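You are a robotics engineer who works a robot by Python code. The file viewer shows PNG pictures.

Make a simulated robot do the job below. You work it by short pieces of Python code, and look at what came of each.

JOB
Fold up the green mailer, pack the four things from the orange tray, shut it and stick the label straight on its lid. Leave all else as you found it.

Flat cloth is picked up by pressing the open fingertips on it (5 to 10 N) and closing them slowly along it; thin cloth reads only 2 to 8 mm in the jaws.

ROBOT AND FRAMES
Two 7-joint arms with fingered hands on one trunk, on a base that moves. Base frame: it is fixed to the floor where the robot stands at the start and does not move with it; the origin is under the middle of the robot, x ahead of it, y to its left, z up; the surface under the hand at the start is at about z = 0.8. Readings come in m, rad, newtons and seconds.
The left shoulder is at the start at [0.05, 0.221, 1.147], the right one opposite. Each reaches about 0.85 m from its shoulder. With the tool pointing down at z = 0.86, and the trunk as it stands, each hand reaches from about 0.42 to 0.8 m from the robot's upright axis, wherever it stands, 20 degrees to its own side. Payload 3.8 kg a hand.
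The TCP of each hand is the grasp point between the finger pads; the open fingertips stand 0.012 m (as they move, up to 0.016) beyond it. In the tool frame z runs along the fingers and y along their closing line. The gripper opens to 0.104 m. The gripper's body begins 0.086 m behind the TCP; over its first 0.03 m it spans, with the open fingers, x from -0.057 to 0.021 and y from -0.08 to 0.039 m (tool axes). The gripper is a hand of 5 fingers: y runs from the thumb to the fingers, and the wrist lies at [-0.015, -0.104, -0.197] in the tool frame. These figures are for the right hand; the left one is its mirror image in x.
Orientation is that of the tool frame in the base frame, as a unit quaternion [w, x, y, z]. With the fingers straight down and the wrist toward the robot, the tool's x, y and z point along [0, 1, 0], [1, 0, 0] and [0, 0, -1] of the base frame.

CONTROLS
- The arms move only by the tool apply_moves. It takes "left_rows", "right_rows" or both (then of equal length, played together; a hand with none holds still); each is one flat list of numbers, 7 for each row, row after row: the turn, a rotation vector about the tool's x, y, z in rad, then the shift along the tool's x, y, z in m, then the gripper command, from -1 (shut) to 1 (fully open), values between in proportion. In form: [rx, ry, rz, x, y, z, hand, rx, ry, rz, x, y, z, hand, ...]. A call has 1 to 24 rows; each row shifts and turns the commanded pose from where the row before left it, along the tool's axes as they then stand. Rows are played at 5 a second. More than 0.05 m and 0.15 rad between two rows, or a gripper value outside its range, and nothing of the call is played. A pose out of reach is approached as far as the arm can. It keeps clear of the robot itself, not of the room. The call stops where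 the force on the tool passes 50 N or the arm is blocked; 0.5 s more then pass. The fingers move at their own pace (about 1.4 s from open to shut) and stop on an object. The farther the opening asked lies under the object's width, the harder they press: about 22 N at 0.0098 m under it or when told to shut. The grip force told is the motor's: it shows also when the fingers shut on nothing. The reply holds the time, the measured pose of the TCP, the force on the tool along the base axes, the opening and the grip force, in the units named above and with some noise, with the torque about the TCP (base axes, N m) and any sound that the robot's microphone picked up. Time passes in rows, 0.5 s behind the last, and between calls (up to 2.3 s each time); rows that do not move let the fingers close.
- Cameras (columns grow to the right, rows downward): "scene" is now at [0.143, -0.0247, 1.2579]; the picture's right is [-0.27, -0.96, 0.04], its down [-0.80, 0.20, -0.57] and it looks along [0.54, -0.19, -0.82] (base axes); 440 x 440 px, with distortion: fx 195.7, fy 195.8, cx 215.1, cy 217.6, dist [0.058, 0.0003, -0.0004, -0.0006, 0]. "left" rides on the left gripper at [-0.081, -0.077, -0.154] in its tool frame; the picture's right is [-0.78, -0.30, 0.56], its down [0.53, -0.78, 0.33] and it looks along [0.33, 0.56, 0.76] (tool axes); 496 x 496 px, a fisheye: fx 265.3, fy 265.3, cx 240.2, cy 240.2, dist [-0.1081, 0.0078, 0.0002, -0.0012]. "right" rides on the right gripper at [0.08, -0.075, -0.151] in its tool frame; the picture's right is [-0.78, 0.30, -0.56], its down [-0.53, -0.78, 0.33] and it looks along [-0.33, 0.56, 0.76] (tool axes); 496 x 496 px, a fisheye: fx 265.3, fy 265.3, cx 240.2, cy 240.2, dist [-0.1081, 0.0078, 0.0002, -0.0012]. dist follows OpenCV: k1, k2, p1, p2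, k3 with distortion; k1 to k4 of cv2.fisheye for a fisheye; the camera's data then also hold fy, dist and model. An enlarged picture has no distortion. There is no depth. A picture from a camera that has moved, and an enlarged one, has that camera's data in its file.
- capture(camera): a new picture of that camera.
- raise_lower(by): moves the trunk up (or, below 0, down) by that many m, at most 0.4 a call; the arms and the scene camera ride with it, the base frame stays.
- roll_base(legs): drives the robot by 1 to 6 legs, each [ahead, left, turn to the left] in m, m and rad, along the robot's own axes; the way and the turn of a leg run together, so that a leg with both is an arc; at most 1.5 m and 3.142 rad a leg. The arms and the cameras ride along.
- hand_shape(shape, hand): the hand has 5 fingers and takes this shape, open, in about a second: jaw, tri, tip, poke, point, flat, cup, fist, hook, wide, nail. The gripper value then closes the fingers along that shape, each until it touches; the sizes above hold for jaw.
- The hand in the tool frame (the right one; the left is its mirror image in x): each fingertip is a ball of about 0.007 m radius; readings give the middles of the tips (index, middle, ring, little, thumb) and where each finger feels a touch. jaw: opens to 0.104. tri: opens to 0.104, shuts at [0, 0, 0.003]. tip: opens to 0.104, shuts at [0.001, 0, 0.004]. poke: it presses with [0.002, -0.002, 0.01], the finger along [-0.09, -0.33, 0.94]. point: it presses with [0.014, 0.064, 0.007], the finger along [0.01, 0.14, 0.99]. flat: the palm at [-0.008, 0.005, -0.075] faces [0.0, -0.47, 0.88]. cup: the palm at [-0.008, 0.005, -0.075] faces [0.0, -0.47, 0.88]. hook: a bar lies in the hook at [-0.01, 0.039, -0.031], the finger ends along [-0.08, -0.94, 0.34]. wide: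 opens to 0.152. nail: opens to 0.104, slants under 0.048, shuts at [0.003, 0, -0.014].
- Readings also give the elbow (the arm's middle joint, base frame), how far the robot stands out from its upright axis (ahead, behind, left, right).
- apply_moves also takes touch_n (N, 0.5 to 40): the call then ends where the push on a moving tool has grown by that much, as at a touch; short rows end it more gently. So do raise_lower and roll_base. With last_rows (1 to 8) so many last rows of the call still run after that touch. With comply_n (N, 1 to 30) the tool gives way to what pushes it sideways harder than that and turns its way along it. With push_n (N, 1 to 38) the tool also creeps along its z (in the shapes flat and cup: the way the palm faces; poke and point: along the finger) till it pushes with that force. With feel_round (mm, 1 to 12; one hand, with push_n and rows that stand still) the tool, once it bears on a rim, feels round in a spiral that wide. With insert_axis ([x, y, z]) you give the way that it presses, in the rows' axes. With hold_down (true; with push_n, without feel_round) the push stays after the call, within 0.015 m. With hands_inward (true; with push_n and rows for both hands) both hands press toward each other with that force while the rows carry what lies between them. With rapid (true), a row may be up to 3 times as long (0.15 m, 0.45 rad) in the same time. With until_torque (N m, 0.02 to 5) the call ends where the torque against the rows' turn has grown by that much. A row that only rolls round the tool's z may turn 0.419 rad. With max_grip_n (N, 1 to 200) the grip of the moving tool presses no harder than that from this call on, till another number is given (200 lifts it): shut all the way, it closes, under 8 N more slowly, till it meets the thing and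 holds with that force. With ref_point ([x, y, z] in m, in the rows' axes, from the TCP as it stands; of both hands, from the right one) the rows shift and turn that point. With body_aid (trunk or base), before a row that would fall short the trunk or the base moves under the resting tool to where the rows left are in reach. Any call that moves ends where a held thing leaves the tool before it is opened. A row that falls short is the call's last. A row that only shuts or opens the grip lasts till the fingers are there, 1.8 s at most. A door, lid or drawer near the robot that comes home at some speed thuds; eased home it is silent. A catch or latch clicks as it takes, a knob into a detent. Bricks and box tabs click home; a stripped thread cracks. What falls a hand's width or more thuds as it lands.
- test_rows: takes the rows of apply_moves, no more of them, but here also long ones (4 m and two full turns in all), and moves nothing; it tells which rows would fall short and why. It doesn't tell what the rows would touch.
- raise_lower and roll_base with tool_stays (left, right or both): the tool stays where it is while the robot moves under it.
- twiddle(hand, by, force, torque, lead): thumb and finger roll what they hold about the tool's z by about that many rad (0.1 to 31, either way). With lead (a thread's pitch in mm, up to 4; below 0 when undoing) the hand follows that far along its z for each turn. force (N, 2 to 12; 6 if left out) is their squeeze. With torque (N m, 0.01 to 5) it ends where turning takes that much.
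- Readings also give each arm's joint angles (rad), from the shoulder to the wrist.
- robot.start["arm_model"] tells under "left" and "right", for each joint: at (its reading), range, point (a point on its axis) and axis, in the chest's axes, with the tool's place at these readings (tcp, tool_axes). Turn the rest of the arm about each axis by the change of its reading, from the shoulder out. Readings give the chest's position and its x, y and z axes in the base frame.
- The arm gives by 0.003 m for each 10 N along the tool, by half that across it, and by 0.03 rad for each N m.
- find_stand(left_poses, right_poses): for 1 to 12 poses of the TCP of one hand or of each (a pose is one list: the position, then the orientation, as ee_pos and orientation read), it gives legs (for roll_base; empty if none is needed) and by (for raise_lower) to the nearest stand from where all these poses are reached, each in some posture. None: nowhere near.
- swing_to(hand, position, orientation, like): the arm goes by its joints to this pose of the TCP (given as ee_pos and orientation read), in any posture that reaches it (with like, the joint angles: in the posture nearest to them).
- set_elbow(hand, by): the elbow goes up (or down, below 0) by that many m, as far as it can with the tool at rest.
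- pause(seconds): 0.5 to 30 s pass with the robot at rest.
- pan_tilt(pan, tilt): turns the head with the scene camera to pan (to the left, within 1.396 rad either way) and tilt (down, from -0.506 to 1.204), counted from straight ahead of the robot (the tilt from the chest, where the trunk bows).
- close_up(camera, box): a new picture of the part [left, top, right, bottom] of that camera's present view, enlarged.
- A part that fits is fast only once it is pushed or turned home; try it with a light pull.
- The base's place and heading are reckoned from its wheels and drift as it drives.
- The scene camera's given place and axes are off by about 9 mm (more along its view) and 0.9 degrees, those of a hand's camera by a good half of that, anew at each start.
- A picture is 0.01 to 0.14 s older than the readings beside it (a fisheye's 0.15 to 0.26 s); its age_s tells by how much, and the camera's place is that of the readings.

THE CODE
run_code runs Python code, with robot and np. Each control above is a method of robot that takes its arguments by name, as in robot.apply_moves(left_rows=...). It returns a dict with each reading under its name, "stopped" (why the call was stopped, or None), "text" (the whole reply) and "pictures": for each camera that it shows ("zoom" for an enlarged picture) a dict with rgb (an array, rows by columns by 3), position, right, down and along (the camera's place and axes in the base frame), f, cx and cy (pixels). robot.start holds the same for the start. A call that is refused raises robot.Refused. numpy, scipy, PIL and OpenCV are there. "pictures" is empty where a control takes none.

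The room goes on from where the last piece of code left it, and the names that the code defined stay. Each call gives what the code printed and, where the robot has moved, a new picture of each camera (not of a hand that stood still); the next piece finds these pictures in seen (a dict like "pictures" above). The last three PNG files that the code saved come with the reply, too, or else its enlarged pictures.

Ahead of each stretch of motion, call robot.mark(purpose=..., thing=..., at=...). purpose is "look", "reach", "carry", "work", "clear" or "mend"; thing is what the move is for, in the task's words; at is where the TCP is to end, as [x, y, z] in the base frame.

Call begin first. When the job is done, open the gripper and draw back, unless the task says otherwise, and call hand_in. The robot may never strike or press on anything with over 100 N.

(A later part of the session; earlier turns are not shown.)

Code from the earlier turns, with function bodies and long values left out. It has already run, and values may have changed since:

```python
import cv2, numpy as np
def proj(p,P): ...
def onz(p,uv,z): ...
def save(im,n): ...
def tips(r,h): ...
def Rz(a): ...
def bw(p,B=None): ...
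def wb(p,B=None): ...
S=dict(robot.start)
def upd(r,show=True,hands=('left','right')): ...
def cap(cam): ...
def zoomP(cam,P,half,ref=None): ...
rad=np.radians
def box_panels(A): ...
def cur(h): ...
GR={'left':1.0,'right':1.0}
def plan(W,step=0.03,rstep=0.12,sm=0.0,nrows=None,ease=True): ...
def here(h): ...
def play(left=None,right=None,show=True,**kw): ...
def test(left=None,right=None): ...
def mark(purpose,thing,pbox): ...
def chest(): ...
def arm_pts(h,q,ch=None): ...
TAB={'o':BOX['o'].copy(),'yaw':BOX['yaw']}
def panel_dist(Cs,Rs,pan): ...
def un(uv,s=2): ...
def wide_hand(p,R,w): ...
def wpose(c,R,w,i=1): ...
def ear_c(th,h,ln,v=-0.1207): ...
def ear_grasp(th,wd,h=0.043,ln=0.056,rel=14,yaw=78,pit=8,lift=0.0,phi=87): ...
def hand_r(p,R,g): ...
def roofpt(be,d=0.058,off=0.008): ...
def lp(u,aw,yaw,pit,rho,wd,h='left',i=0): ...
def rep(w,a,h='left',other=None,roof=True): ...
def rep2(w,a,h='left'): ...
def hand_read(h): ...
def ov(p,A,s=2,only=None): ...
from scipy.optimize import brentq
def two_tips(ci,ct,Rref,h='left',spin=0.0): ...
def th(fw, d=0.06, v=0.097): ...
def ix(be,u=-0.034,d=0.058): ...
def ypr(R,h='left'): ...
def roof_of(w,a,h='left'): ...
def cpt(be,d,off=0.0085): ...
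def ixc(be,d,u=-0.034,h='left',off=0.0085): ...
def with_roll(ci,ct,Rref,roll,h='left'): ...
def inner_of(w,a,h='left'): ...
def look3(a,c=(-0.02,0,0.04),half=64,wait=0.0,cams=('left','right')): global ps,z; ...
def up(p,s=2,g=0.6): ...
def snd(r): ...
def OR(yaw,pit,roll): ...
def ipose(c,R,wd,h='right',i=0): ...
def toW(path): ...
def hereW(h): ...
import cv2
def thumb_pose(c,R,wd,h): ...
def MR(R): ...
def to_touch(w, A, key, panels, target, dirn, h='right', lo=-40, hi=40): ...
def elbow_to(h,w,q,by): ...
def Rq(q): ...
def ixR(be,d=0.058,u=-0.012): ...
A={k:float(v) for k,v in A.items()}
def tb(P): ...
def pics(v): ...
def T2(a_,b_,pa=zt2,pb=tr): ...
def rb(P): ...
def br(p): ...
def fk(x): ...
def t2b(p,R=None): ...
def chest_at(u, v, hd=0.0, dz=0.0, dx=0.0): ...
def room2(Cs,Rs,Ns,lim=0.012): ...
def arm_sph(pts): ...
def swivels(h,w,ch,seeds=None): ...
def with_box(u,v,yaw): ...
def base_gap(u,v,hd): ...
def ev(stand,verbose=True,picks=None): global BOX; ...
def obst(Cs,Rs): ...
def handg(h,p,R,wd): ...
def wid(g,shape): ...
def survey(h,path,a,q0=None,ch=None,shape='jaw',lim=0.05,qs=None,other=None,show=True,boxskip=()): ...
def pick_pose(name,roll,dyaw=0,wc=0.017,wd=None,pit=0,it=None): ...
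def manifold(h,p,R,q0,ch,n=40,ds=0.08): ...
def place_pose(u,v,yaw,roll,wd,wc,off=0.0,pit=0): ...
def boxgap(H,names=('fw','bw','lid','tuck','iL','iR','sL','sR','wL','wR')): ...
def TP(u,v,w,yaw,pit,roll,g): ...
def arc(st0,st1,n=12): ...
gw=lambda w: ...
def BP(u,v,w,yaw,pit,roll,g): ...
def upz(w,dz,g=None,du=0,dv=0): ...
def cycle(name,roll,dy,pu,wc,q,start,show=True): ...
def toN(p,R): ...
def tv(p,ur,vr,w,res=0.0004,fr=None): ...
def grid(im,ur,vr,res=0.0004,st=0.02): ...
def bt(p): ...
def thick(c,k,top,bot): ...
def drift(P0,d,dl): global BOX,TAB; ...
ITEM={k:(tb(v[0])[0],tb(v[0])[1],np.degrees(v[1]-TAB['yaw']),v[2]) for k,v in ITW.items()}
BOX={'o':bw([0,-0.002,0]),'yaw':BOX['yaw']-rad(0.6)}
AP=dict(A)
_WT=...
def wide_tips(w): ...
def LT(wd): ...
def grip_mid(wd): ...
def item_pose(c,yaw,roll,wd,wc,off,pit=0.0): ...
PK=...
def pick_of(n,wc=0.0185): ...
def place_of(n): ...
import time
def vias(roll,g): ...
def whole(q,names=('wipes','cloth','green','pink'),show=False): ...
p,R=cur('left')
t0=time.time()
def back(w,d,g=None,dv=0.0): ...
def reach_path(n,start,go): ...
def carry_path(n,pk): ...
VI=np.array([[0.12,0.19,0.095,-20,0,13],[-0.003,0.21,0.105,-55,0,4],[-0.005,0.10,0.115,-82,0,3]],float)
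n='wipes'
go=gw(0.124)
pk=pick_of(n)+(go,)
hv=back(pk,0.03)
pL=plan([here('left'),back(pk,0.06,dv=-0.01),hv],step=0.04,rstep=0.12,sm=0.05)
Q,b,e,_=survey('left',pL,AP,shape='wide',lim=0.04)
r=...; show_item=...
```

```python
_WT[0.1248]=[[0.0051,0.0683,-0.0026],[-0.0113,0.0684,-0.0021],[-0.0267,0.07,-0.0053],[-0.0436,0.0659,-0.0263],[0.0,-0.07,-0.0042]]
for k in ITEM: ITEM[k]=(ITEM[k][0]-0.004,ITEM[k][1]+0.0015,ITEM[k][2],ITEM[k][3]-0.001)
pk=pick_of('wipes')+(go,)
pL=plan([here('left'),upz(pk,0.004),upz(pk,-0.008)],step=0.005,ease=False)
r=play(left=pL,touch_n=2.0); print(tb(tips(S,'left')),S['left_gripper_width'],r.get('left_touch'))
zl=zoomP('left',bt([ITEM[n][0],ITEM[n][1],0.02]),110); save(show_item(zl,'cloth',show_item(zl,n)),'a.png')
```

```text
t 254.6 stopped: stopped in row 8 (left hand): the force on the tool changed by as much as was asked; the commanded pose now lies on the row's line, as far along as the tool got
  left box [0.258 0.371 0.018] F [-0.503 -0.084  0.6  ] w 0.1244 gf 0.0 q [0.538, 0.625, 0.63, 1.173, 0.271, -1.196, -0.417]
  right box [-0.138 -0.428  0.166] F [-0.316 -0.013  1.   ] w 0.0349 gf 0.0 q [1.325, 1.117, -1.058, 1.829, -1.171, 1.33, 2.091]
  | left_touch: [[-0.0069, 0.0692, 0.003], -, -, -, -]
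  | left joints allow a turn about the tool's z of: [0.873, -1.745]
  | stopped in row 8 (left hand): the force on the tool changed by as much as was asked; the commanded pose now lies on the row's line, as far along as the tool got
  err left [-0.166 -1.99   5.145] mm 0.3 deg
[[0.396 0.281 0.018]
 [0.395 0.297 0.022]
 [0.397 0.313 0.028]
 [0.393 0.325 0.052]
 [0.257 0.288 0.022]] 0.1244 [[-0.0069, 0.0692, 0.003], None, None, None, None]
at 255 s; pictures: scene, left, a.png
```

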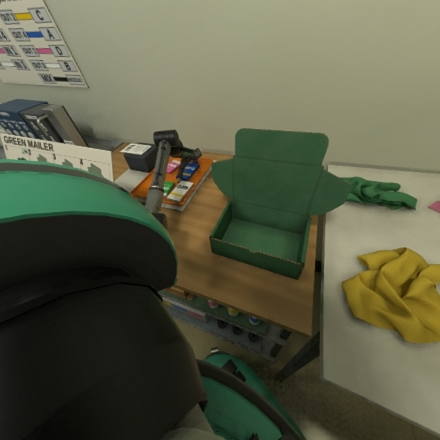

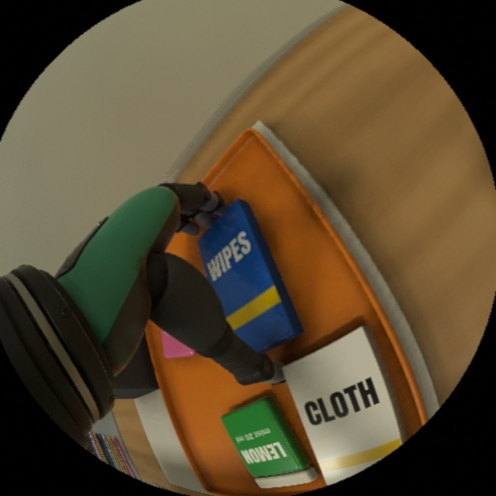

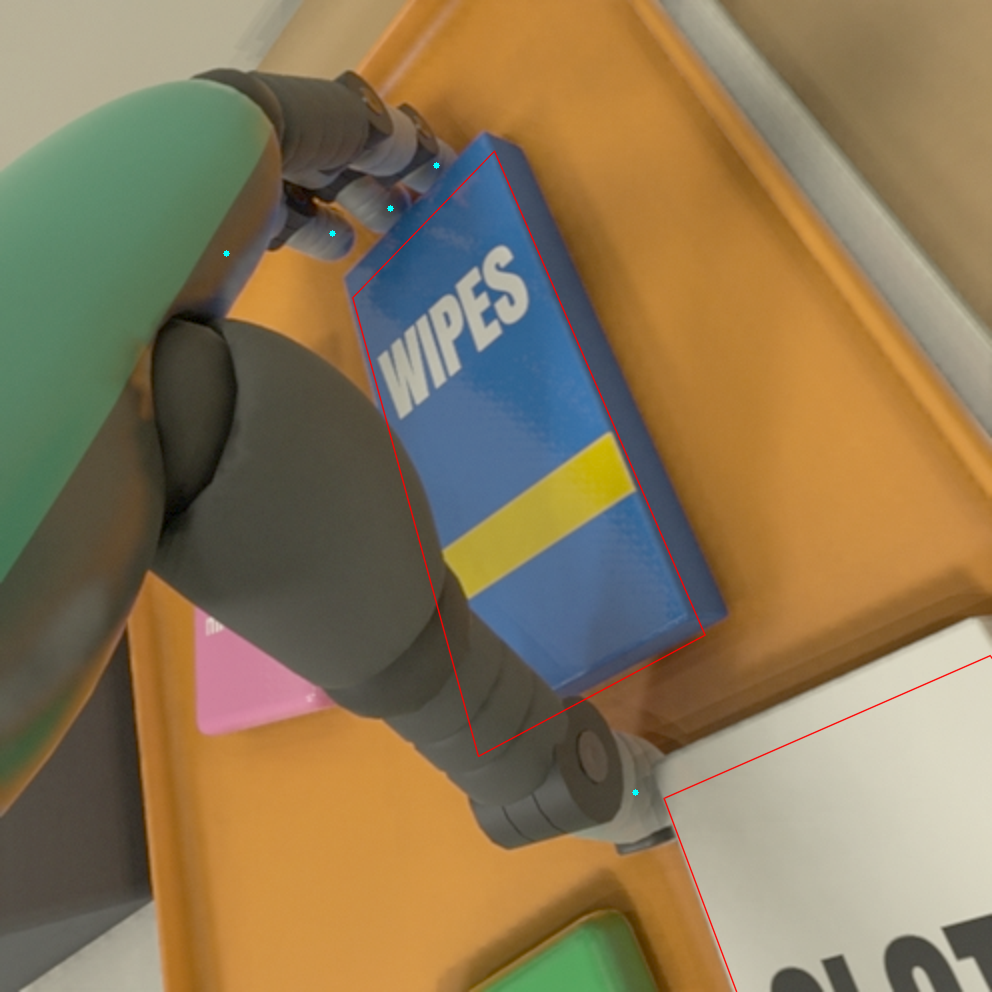

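```python
for k in ITEM: ITEM[k]=(ITEM[k][0]+0.0045,ITEM[k][1]-0.0005,ITEM[k][2],ITEM[k][3])
PK['wipes']['pit']=-1.3
L=ITEM['wipes'][3]; pk=pick_of('wipes',0.019); print(tb(bw(LT(L)@pk[1].T+pk[0])), pk[0]-cur('left')[0])
gs=gw(L-0.0075)
h0=here('left'); mid=(0.5*(h0[0]+pk[0])+[0,0,0.0005],pk[1],gw(0.116))
pL=[h0,mid,pk+(gw(0.109),),pk+(gs,),pk+(gs,)]
r=play(left=pL); snd(r); print(tb(tips(S,'left')),S['left_gripper_width'],S['left_fingertips'])
zl=zoomP('left',bt([ITEM[n][0],ITEM[n][1],0.02]),110); save(show_item(zl,'cloth',show_item(zl,n)),'a.png')
```

```text
[[0.394 0.284 0.019]
 [0.394 0.3   0.021]
 [0.395 0.315 0.028]
 [0.39  0.326 0.051]
 [0.268 0.29  0.024]] [0.005 0.001 0.005]
t 256.3 stopped: None
  left box [0.263 0.372 0.023] F [0.409 0.048 3.1  ] w 0.1094 gf 20.5 q [0.579, 0.649, 0.606, 1.129, 0.271, -1.211, -0.429]
  right box [-0.139 -0.428  0.166] F [-0.106  0.281  0.1  ] w 0.0349 gf 0.0 q [1.325, 1.117, -1.058, 1.829, -1.171, 1.33, 2.091]
  | left_mean force: [0.15, -0.11, 2.62]
  | left_touch: [[-0.007, 0.0554, -0.0049], [0.0109, 0.0539, 0.0029], [0.0272, 0.0543, 0.0023], -, [-0.0013, -0.0533, -0.0014]]
  | right_mean force: [0.15, -0.16, -0.05]
  | left joints allow a turn about the tool's z of: [0.698, -1.745]
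  err left [ 0.016 -0.177  1.128] mm 0.5 deg
SOUND []
[[0.391 0.283 0.019]
 [0.39  0.3   0.022]
 [0.391 0.315 0.028]
 [0.386 0.327 0.049]
 [0.272 0.29  0.023]] 0.1094 [[-0.0061, 0.06, 0.0023], [0.0109, 0.0585, 0.0029], [0.0272, 0.0592, 0.0004], [0.0431, 0.0533, -0.018], [-0.0012, -0.0589, 0.0011]]
at 256 s; pictures: scene, left, a.png
```

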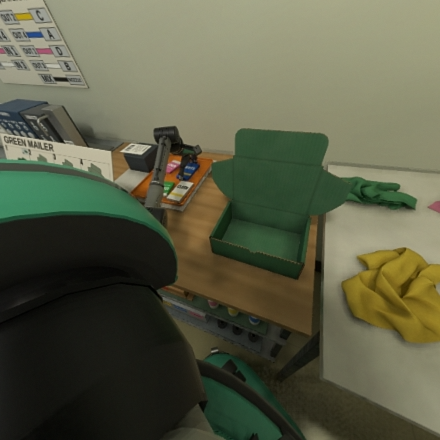

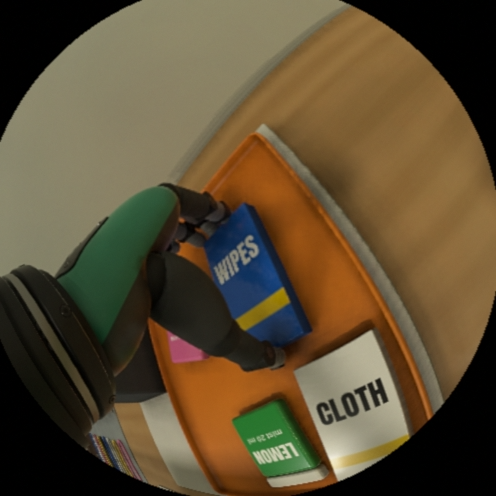

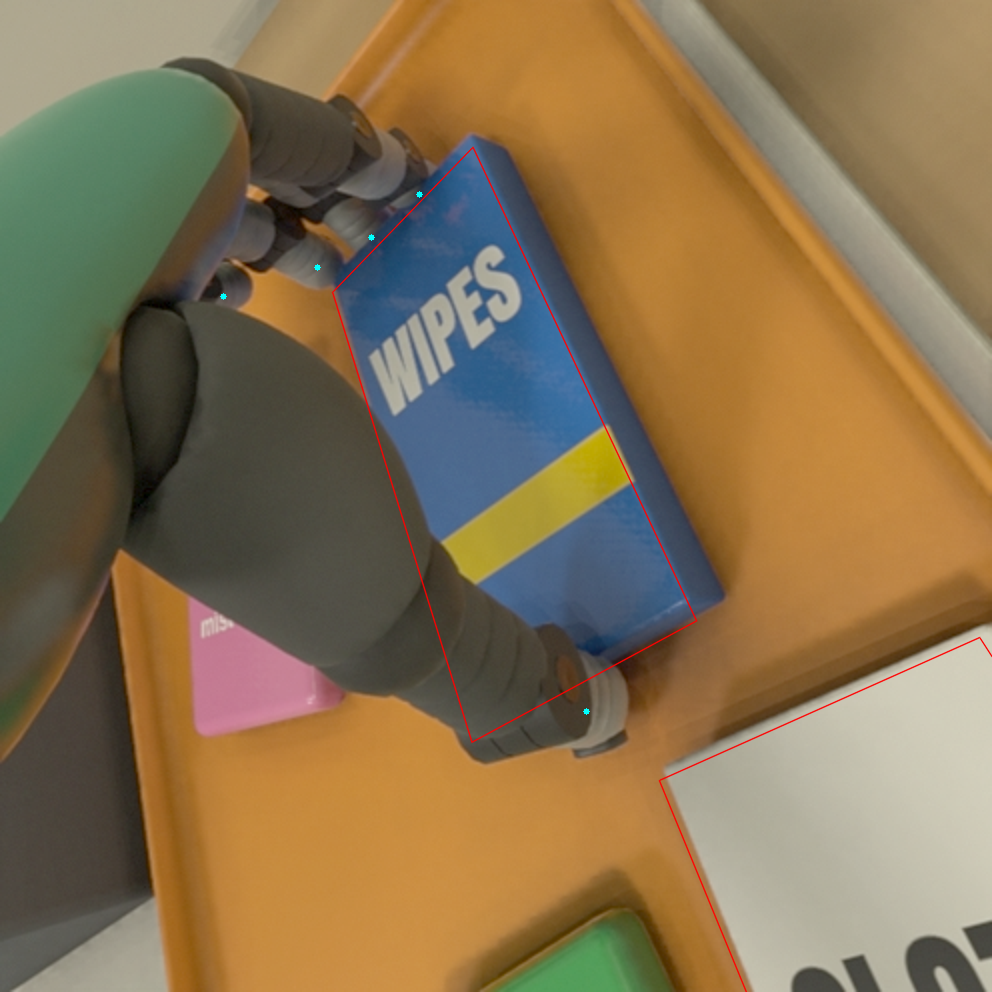

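```python
_WT[0.105]=[[0.0061,0.06,0.0023],[-0.0109,0.0592,0.0035],[-0.0272,0.0598,0.0002],[-0.0431,0.0540,-0.0185],[0.0005,-0.0598,0.0011]]
del _WT[0.0986]
FL_=0.011; TH=0.015
def grasp_rel(n,c=None,yaw=None):
    u,v,yw,L=ITEM[n]; c=c or (u,v); yaw=yw if yaw is None else yaw
    pi,Ri=t2b(np.array([c[0],c[1],FL_]),Rz(rad(yaw))); p,R=cur('left')
    return Ri.T@(p-pi),Ri.T@R
def put_pose(rel,u,v,w,yaw=-90): Ri=Rz(rad(yaw)); return np.array([u,v,w])+Ri@rel[0],Ri@rel[1]
def item_sph(rel,p,R,L,wd=0.056,th=0.015):
    Ri=R@rel[1].T; c=p-Ri@rel[0]
    P=np.array([[a*L/2,b*wd/2,z] for a in np.linspace(-1,1,7) for b in (-1,0,1) for z in (0,th)]); return P@Ri.T+c
def item_gap(rel,path,L):
    pn=box_panels(AP); out={}
    for k,(p,R,g) in enumerate(path):
        P=item_sph(rel,p,R,L)
        for n_ in ('fw','bw','iL','oL','sL','iR','wL','lid'):
            d=panel_dist(P,np.zeros(len(P)),pn[n_])[0].min()
            if n_ not in out or d<out[n_][0]: out[n_]=(d,k)
    print('   item:',' '.join('%s %.0f@%d'%(k,v[0]*1000,v[1]) for k,v in out.items() if v[0]<0.035))
rel=grasp_rel('wipes',(0.332,0.2895)); g=GR['left']
pl=put_pose(rel,-0.028,0,0.0)+(g,); h0=here('left')
W=[h0,upz(h0,0.02),back(upz(h0,0.02),0.03)]+vias(12,g)+[BP(-0.018,0.0,0.115,-88,0,8,g),upz(pl,0.06),upz(pl,0.01)]
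pL=plan(W,step=0.04,rstep=0.13,sm=0.05)
Q,b,e,mg=survey('left',pL,AP,shape='wide',lim=0.035,boxskip=('base',)); item_gap(rel,pL,0.11)
tt=test(left=pL)
```

```text
n 21 ikerr 0.0 margins [1.06 0.69 1.58 0.14 1.68 0.   1.97] qend [-0.09  0.31  0.27  2.32  0.89 -1.64 -1.03] elbow [-0.249  0.132  0.071]
    bench:index 6@21 fw:thumb 12@21 sL:middle 18@14 iL:middle 19@14 wL:little 20@13 oL:index 21@13 lid:little 24@14 ebL:middle 25@14 iR:middle 34@21 sR:middle 35@20
   item: fw 18@20 iL 19@14 oL 19@14 sL 18@14
TEST 21 rows: every row is in reach
left fingertips at the last pose, as now bent (base frame): [[0.455, -0.307, 0.819], [0.471, -0.312, 0.822], [0.485, -0.318, 0.828], [0.498, -0.318, 0.848], [0.502, -0.198, 0.824]]
at 256 s; pictures: scene
```

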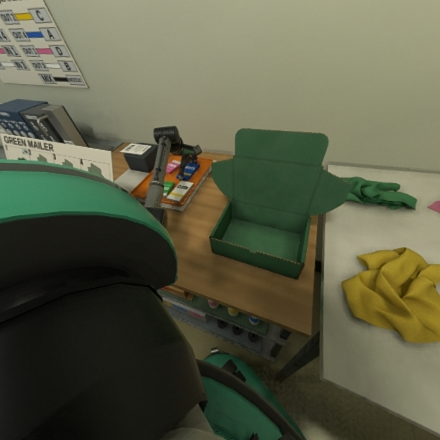

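```python
mark('carry','wipes',pl[0])
r=play(left=pL); snd(r); print(tb(S['left_elbow']))
ps={c:cap(c) for c in ('scene','left')}
save(ov(ps['left'],A),'a.png'); zb=zoomP('scene',bw([0.0,0,0.05]),70,ps['scene']); save(ov(zb,A),'b.png')
```

```text
t 261.7 stopped: None
  left box [-0.025  0.001  0.028] F [0.064 1.522 6.7  ] w 0.0934 gf 6.6 q [-0.199, 0.717, 0.211, 2.32, 1.105, -1.323, -0.819]
  right box [-0.139 -0.428  0.167] F [-0.316 -0.013 -0.3  ] w 0.0349 gf 0.0 q [1.325, 1.117, -1.059, 1.829, -1.171, 1.328, 2.089]
  | left_touch: [[-0.0075, 0.0557, 0.0086], [0.0069, 0.0578, 0.0114], -, -, [0.0003, -0.0478, 0.0035]]
  | left joints allow a turn about the tool's z of: [3.316, -0.698]
  err left [3.382 0.351 5.4  ] mm 0.5 deg
SOUND []
[-0.214  0.223  0.134]
at 262 s; pictures: scene, left, a.png, b.png
```

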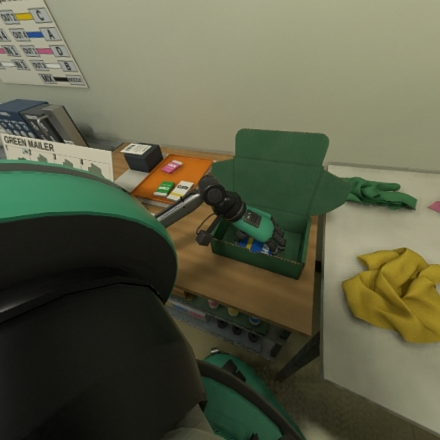

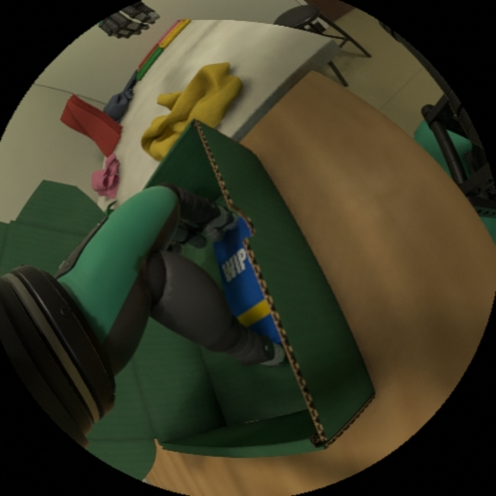

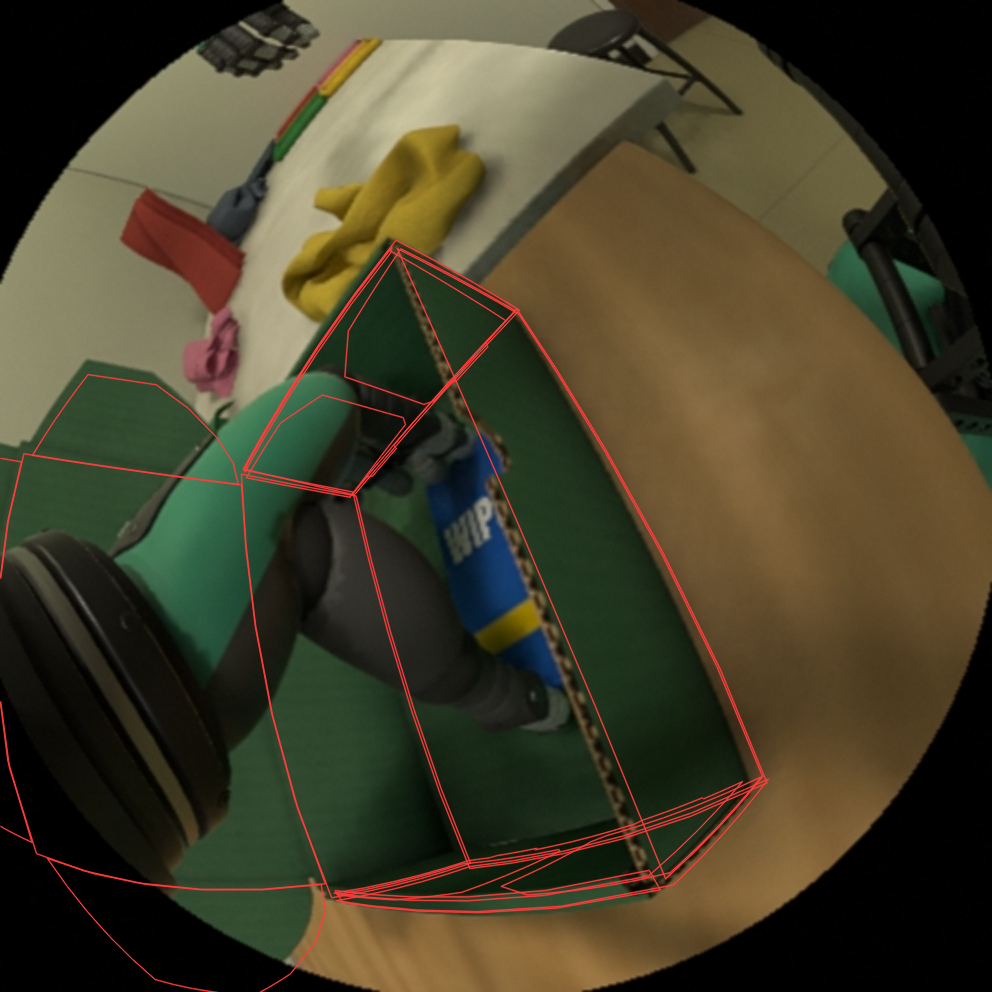

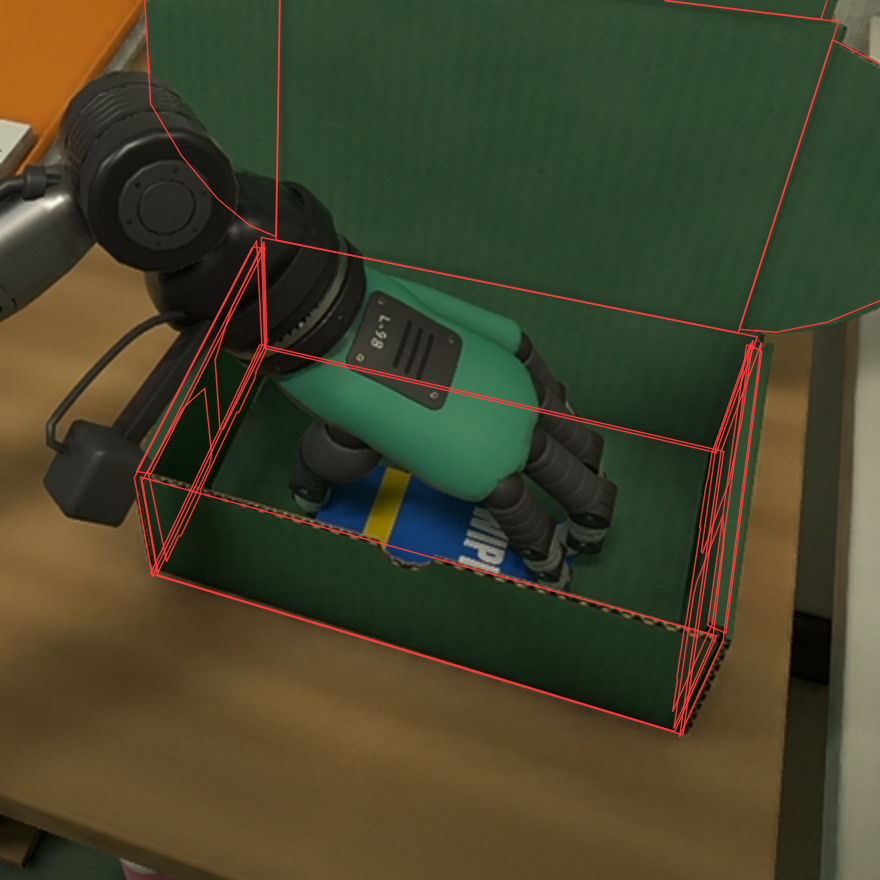

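```python
print(r['text']); print(wb(tips(S,'left')))
def outline(im,p,c,yaw,L,wd=0.056,s=2,col=(255,255,0),th=0.015):
    for z in (0,th):
        P=np.array([[a*L/2,b*wd/2,z] for a,b in ((1,1),(1,-1),(-1,-1),(-1,1))])@Rz(rad(yaw)).T+c
        Q=np.vstack([np.linspace(P[i],P[(i+1)%4],5) for i in range(4)]); uv=(proj(p,bw(Q))+0.5)*s-0.5
        cv2.polylines(im,[np.round(uv*8).astype(np.int32)],True,col if z else (255,0,0),1,cv2.LINE_AA,3)
    return im
zb=zoomP('scene',bw([-0.02,0,0.02]),38,ps['scene']); save(outline(up(zb),zb,[-0.028,0,0],-90,0.11),'a.png')
zl=zoomP('left',bw([-0.02,0,0.02]),110,ps['left']); save(outline(up(zl),zl,[-0.028,0,0],-90,0.11),'b.png')
```

```text
time_s: 261.7
left_ee_pos: [0.4844, -0.2546, 0.8279]
left_orientation: [0.013, 0.978, -0.182, 0.105]
left_ft_force: [0.6, 1.4, 6.7]
left_torque: [-0.31, 0.17, 0.02]
left_gripper_width: 0.0934
left_finger_force: 6.6
left_shape: wide
left_fingertips: [[-0.0053, 0.0551, 0.0044], [0.0105, 0.0549, 0.0043], [0.0279, 0.0564, 0.0004], [0.043, 0.0527, -0.0169], [-0.0001, -0.0523, 0.0029]]
left_touch: [[-0.0075, 0.0557, 0.0086], [0.0069, 0.0578, 0.0114], -, -, [0.0003, -0.0478, 0.0035]]
left_joint angles: [-0.199, 0.717, 0.211, 2.32, 1.105, -1.323, -0.819]
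left_elbow: [0.3537, 0.1305, 0.9345]
right_ee_pos: [0.2256, -0.6151, 0.9667]
right_orientation: [0.051, 0.354, 0.934, -0.005]
right_ft_force: [-0.3, 0.1, -0.3]
right_torque: [-0.01, 0.0, 0.02]
right_gripper_width: 0.0349
right_finger_force: 0.0
right_shape: wide
right_fingertips: [[0.0062, 0.0258, 0.0031], [-0.0109, 0.025, 0.0043], [-0.0278, 0.0264, -0.0006], [-0.0434, 0.0271, -0.0122], [-0.0004, -0.0259, 0.0028]]
right_joint angles: [1.325, 1.117, -1.059, 1.829, -1.171, 1.328, 2.089]
right_elbow: [-0.1603, -0.6142, 1.103]
left joints allow a turn about the tool's z of: [3.316, -0.698]
trunk travel left (down, up): [-0.224, 0.232]
robot x, y, heading: [0.046, -0.1492, -0.815]
stands out: [0.521, 0.352, 0.494, 0.547]
chest position: [0.0535, -0.1549, 1.1519]
chest axes: [[0.6783, -0.7211, -0.1411], [0.7284, 0.6852, 0.0], [0.0967, -0.1027, 0.99]]
head pan, tilt: [0.852, 0.719]
[[-0.029 -0.054  0.022]
 [-0.014 -0.054  0.025]
 [ 0.003 -0.056  0.033]
 [ 0.014 -0.052  0.053]
 [-0.024  0.053  0.026]]
at 262 s; pictures: a.png, b.png
```

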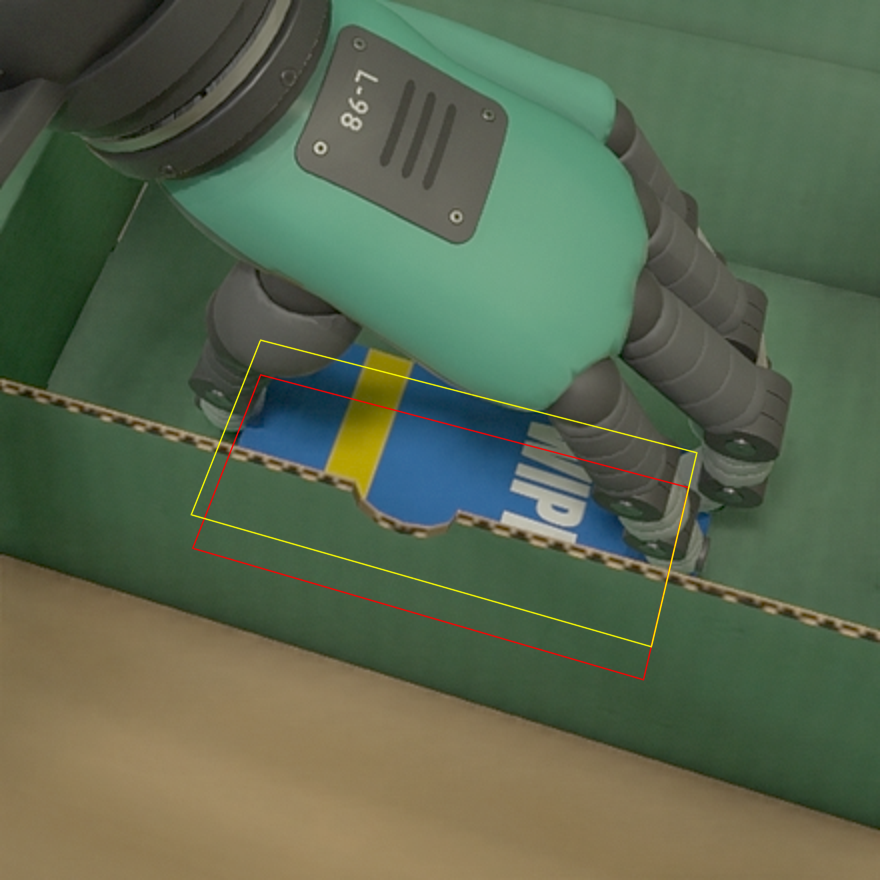

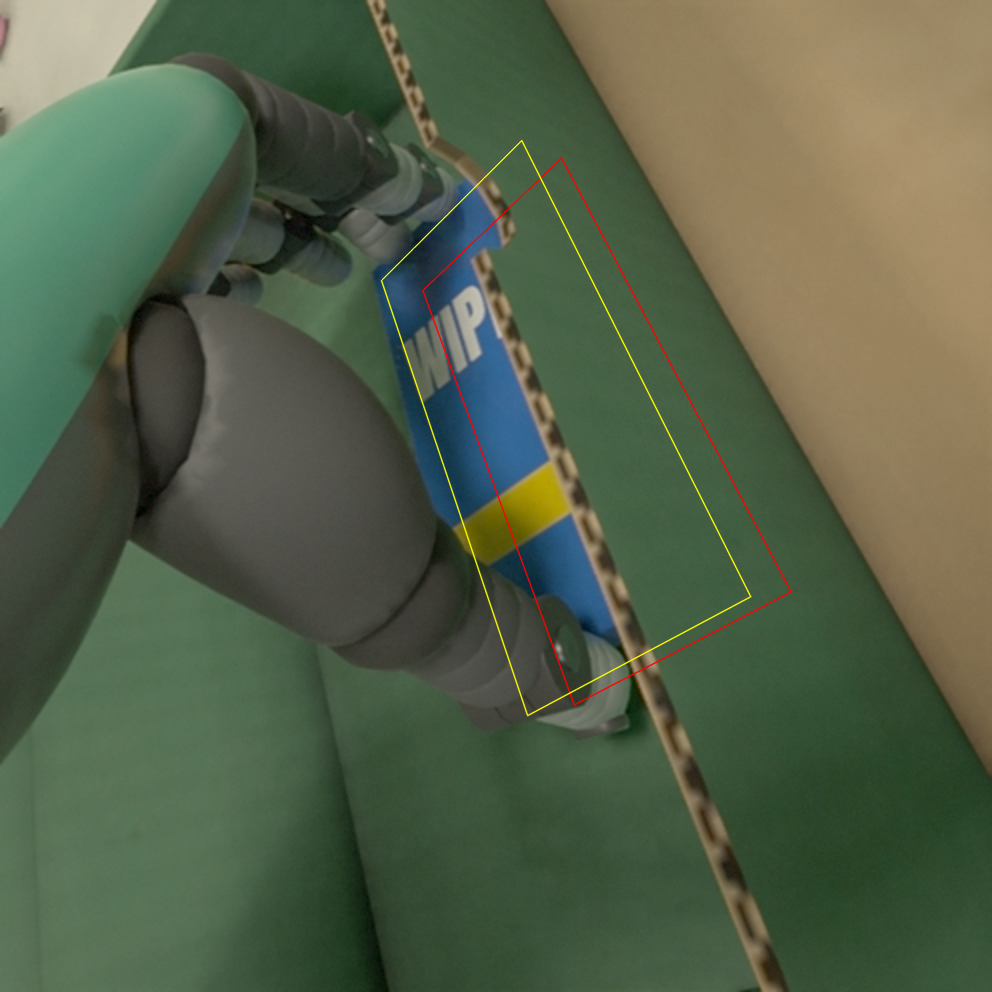

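```python
h0=here('left'); c0=(h0[0]+[-0.003,0,-0.005],h0[1],h0[2]); go=gw(0.124)
s1=(h0[0]+[-0.001,0,0.001],h0[1],gw(0.115)); s2=(h0[0]+[0,0,0.006],h0[1],go)
VI[0]=[0.125,0.19,0.09,-15,0,12]
W=[s2,upz(s2,0.045),BP(-0.018,0.0,0.118,-88,0,8,go)]+vias(12,go)[::-1]
pL=[c0,s1,s2]+plan(W,step=0.04,rstep=0.13,sm=0.05)[1:]
Q,b,e,mg=survey('left',pL,AP,shape='wide',lim=0.035,boxskip=('base',))
if min(b[k][0] for k in ('card/a','wL/h','sL/h'))>0.01:
    mark('clear','wipes',W[-1][0])
    r=play(left=pL); snd(r); print(tb(S['left_elbow']))
    ps={c:cap(c) for c in ('scene','left')}
    zb=zoomP('scene',bw([0.0,0,0.04]),60,ps['scene']); save(outline(ov(zb,A),zb,[-0.028,-0.005,0],-90,0.11),'a.png')
    zl=zoomP('left',bt([0.2,0.26,0.02]),90,ps['left']); save(show_item(zl,'green',show_item(zl,'cloth',w=0.026),w=0.024),'b.png')
```

```text
n 17 ikerr 0.1 margins [0.81 0.92 1.58 0.15 1.43 0.34 2.18] qend [-0.31  0.53  0.9   2.24  0.73 -1.49 -0.19] elbow [-0.267  0.219  0.122]
    bench:index 7@0 wL:little 12@11 fw:thumb 12@0 lid:little 19@9 sL:index 23@10 oL:index 24@10 iL:index 24@10 iR:middle 26@3 sR:middle 27@3 ebL:index 29@10 efR:middle 30@2 efL:thumb 31@2 oR:middle 33@3 ebR:ring 34@2
t 265.8 stopped: None
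  left box [0.055 0.275 0.093] F [-0.6    0.735 -0.1  ] w 0.1236 gf 0.0 q [-0.281, 0.525, 0.902, 2.241, 0.724, -1.517, -0.208]
  right box [-0.138 -0.428  0.166] F [ 0.164 -0.152 -0.2  ] w 0.0349 gf 0.0 q [1.325, 1.117, -1.058, 1.829, -1.171, 1.33, 2.091]
  | left joints allow a turn about the tool's z of: [2.443, -4.363]
  err left [ 0.25  -0.895  2.6  ] mm 0.6 deg
SOUND []
[-0.263  0.216  0.121]
at 266 s; pictures: scene, left, a.png, b.png
```

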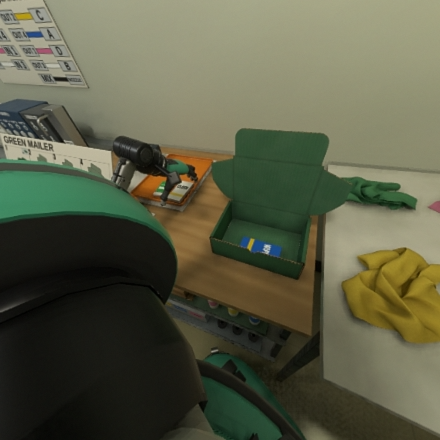

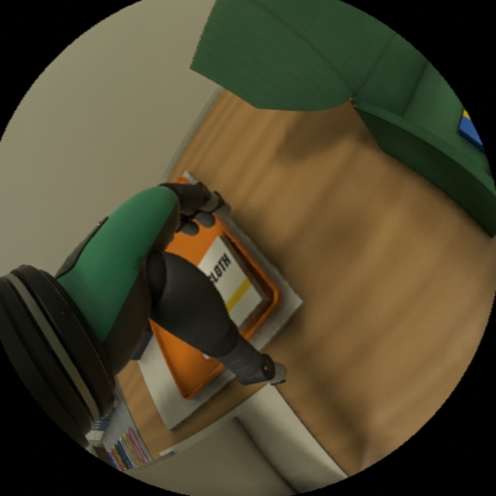

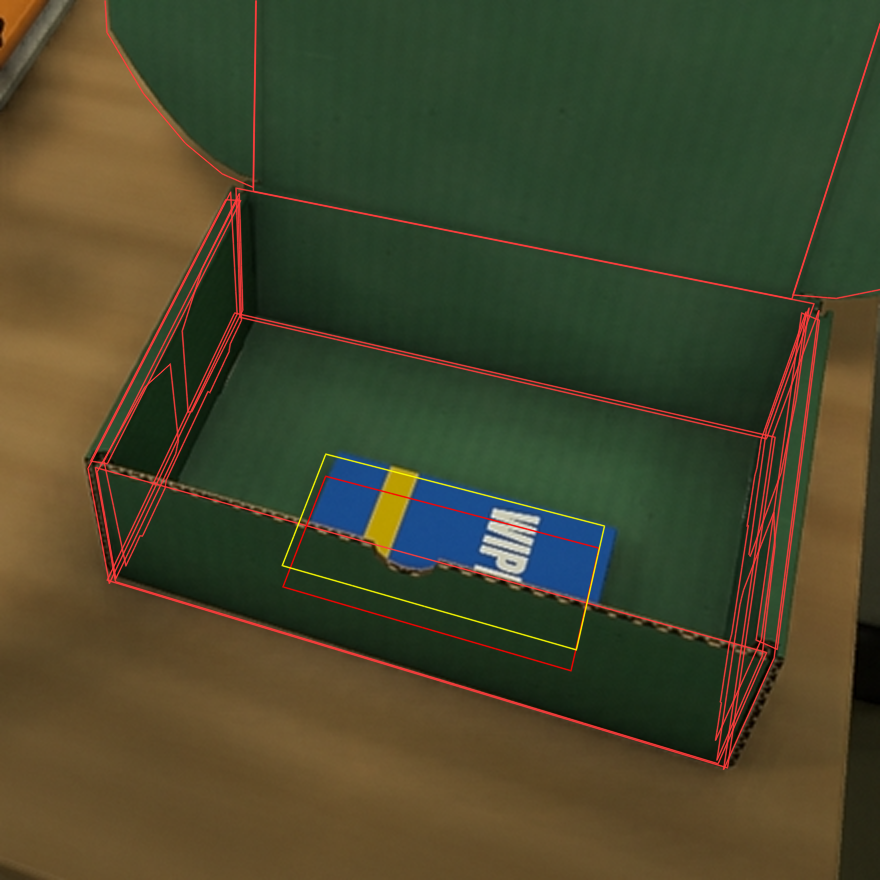

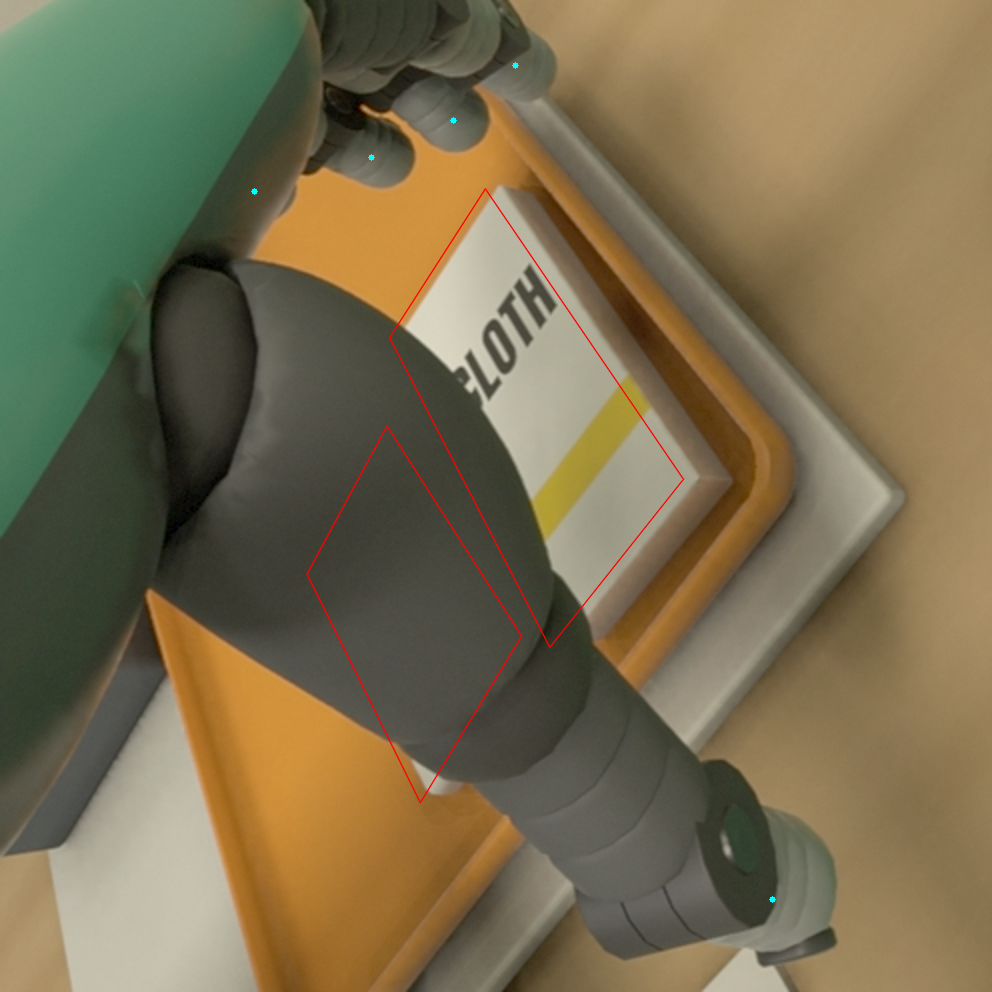

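```python
def level_pit(roll,wd):
    T=LT(wd); f=lambda pt:(OR(0,pt,roll)@(T[0]-T[4]))[2]; return brentq(f,-10,10)
n='cloth'; L=0.110; ITEM[n]=ITEM[n][:3]+(L,)
PK[n].update(roll=7,off=0.005); PK[n]['pit']=level_pit(7,0.105); print(PK[n],ITEM[n])
pk=pick_of(n,0.0185)+(go,); hv=back(pk,0.022)
mark('reach','cloth',pk[0])
r=robot.set_elbow(hand='left',by=-0.065); upd(r,False); print(tb(S['left_elbow']),S['left_joint angles'])
pL=plan([here('left'),back(pk,0.045,dv=-0.012),hv],step=0.035,rstep=0.12,sm=0.04)
Q,b,e,_=survey('left',pL,AP,shape='wide',lim=0.04)
if min(b['card/a'][0],b['card/h'][0],b['bench/a'][0])>0.018:
    r=play(left=pL); print(tb(tips(S,'left')),S['left_gripper_width'],tb(S['left_elbow']))
    ps={c:cap(c) for c in ('scene','left')}
    zl=zoomP('left',bt([ITEM[n][0],ITEM[n][1],0.02]),110,ps['left']); save(show_item(zl,n,w=0.026),'a.png')
```

```text
{'roll': 7, 'off': 0.005, 'dy': 0, 'pu': 0.031, 'wc': 0.0085, 'pit': 0.8959620304381467} (np.float64(0.2041724697089707), np.float64(0.25373820060273516), np.float64(-0.4300000000000019), 0.11)
[-0.21   0.107  0.066] [0.11, 0.239, 0.923, 2.244, 0.438, -1.749, -0.548]
  n 5 ikerr 0.0 margins [1.26 0.64 1.64 0.26 2.43 0.26 2.45] qend [ 0.26  0.31  0.9   1.84  0.3  -1.51 -0.43] elbow [-0.164  0.111  0.079]
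    bench:index 34@5 card:forearm 34@5 bench:elbow 34@4
t 268.5 stopped: None
  left box [0.136 0.329 0.042] F [-0.925  0.184  0.   ] w 0.1236 gf 0.0 q [0.267, 0.321, 0.901, 1.833, 0.29, -1.513, -0.438]
  right box [-0.139 -0.428  0.166] F [-0.771 -0.506 -0.4  ] w 0.0349 gf 0.0 q [1.325, 1.117, -1.058, 1.829, -1.171, 1.328, 2.089]
  | left joints allow a turn about the tool's z of: [2.967, -3.665]
  err left [1.479 0.525 0.871] mm 0.4 deg
[[0.274 0.237 0.045]
 [0.274 0.255 0.046]
 [0.275 0.271 0.053]
 [0.269 0.284 0.072]
 [0.135 0.245 0.046]] 0.1236 [-0.162  0.11   0.081]
at 268 s; pictures: scene, left, a.png
```

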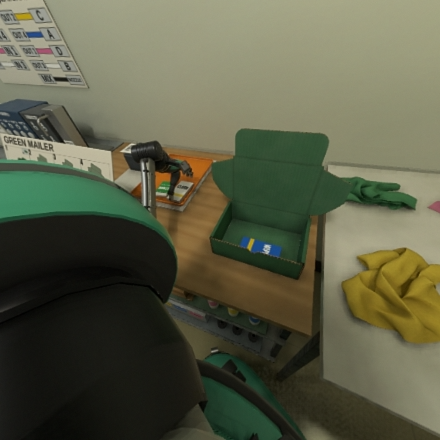

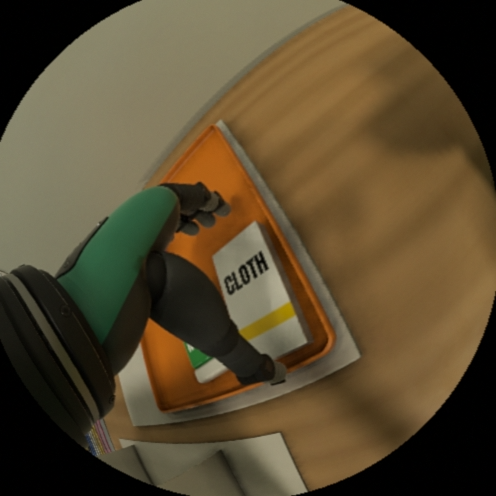

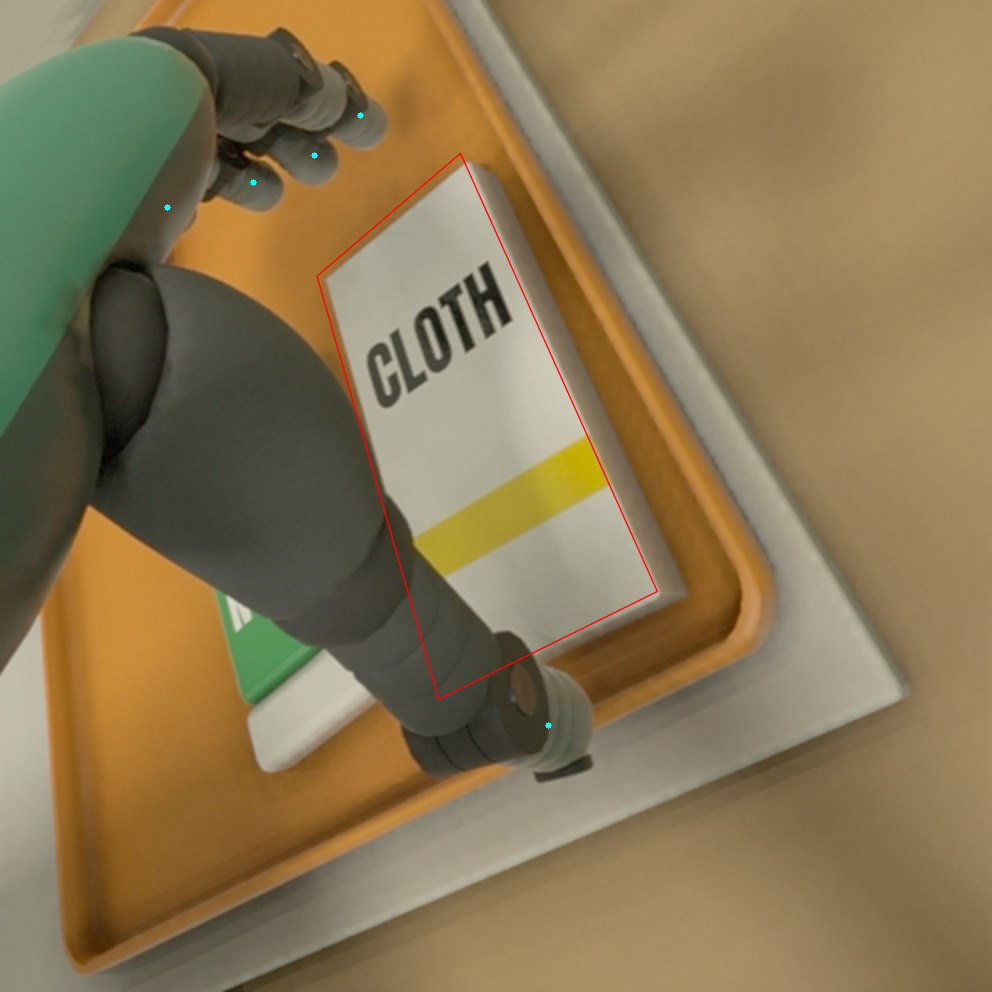

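```python
for nm,uv,w in (('cloth front',(600,625),0.026),('rim inner',(640,682),0.021),('rim outer',(650,695),0.019),('cloth far',(400,217),0.026)):
    print(nm,tb(onz(zl,un(uv),0.8+w)).ravel())
h0=here('left'); t0=tb(tips(S,'left'))[4]
def th_at(u,v,w): return (h0[0]+Rz(TAB['yaw']-BOX['yaw'])@(np.array([u,v,w])-t0),h0[1],h0[2])
p1=plan([h0,th_at(0.1385,0.248,0.032)],nrows=2,ease=False)
p2=plan([p1[-1],th_at(0.1425,0.248,0.0275),th_at(0.1475,0.248,0.0245),th_at(0.148,0.248,0.015)],step=0.004,ease=False)
r=play(left=p1+p2[1:],touch_n=2.5); print(tb(tips(S,'left')),S['left_gripper_width'],r.get('left_touch'))
zl=zoomP('left',bt([ITEM[n][0],ITEM[n][1],0.02]),120); save(show_item(zl,n,w=0.026),'a.png')
```

```text
cloth front [0.148 0.24  0.026]
rim inner [0.138 0.239 0.021]
rim outer [0.135 0.24  0.019]
cloth far [0.256 0.249 0.026]
t 270.1 stopped: stopped in row 5 (left hand): the force on the tool changed by as much as was asked; the commanded pose now lies on the row's line, as far along as the tool got
  left box [0.143 0.331 0.026] F [-0.435  0.584  1.8  ] w 0.1244 gf 0.0 q [0.264, 0.316, 0.894, 1.787, 0.288, -1.463, -0.449]
  right box [-0.138 -0.428  0.166] F [-0.832  0.219  0.6  ] w 0.0349 gf 0.2 q [1.325, 1.117, -1.058, 1.829, -1.171, 1.33, 2.091]
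  | left_touch: [-, -, -, -, [-0.0039, -0.0771, 0.0013]]
  | left joints allow a turn about the tool's z of: [2.967, -3.491]
  | stopped in row 5 (left hand): the force on the tool changed by as much as was asked; the commanded pose now lies on the row's line, as far along as the tool got
  err left [-6.196 -0.614 14.219] mm 0.2 deg
[[0.281 0.24  0.028]
 [0.281 0.257 0.029]
 [0.282 0.273 0.036]
 [0.276 0.286 0.055]
 [0.143 0.247 0.029]] 0.1244 [None, None, None, None, [-0.0039, -0.0771, 0.0013]]
at 270 s; pictures: scene, left, a.png
```

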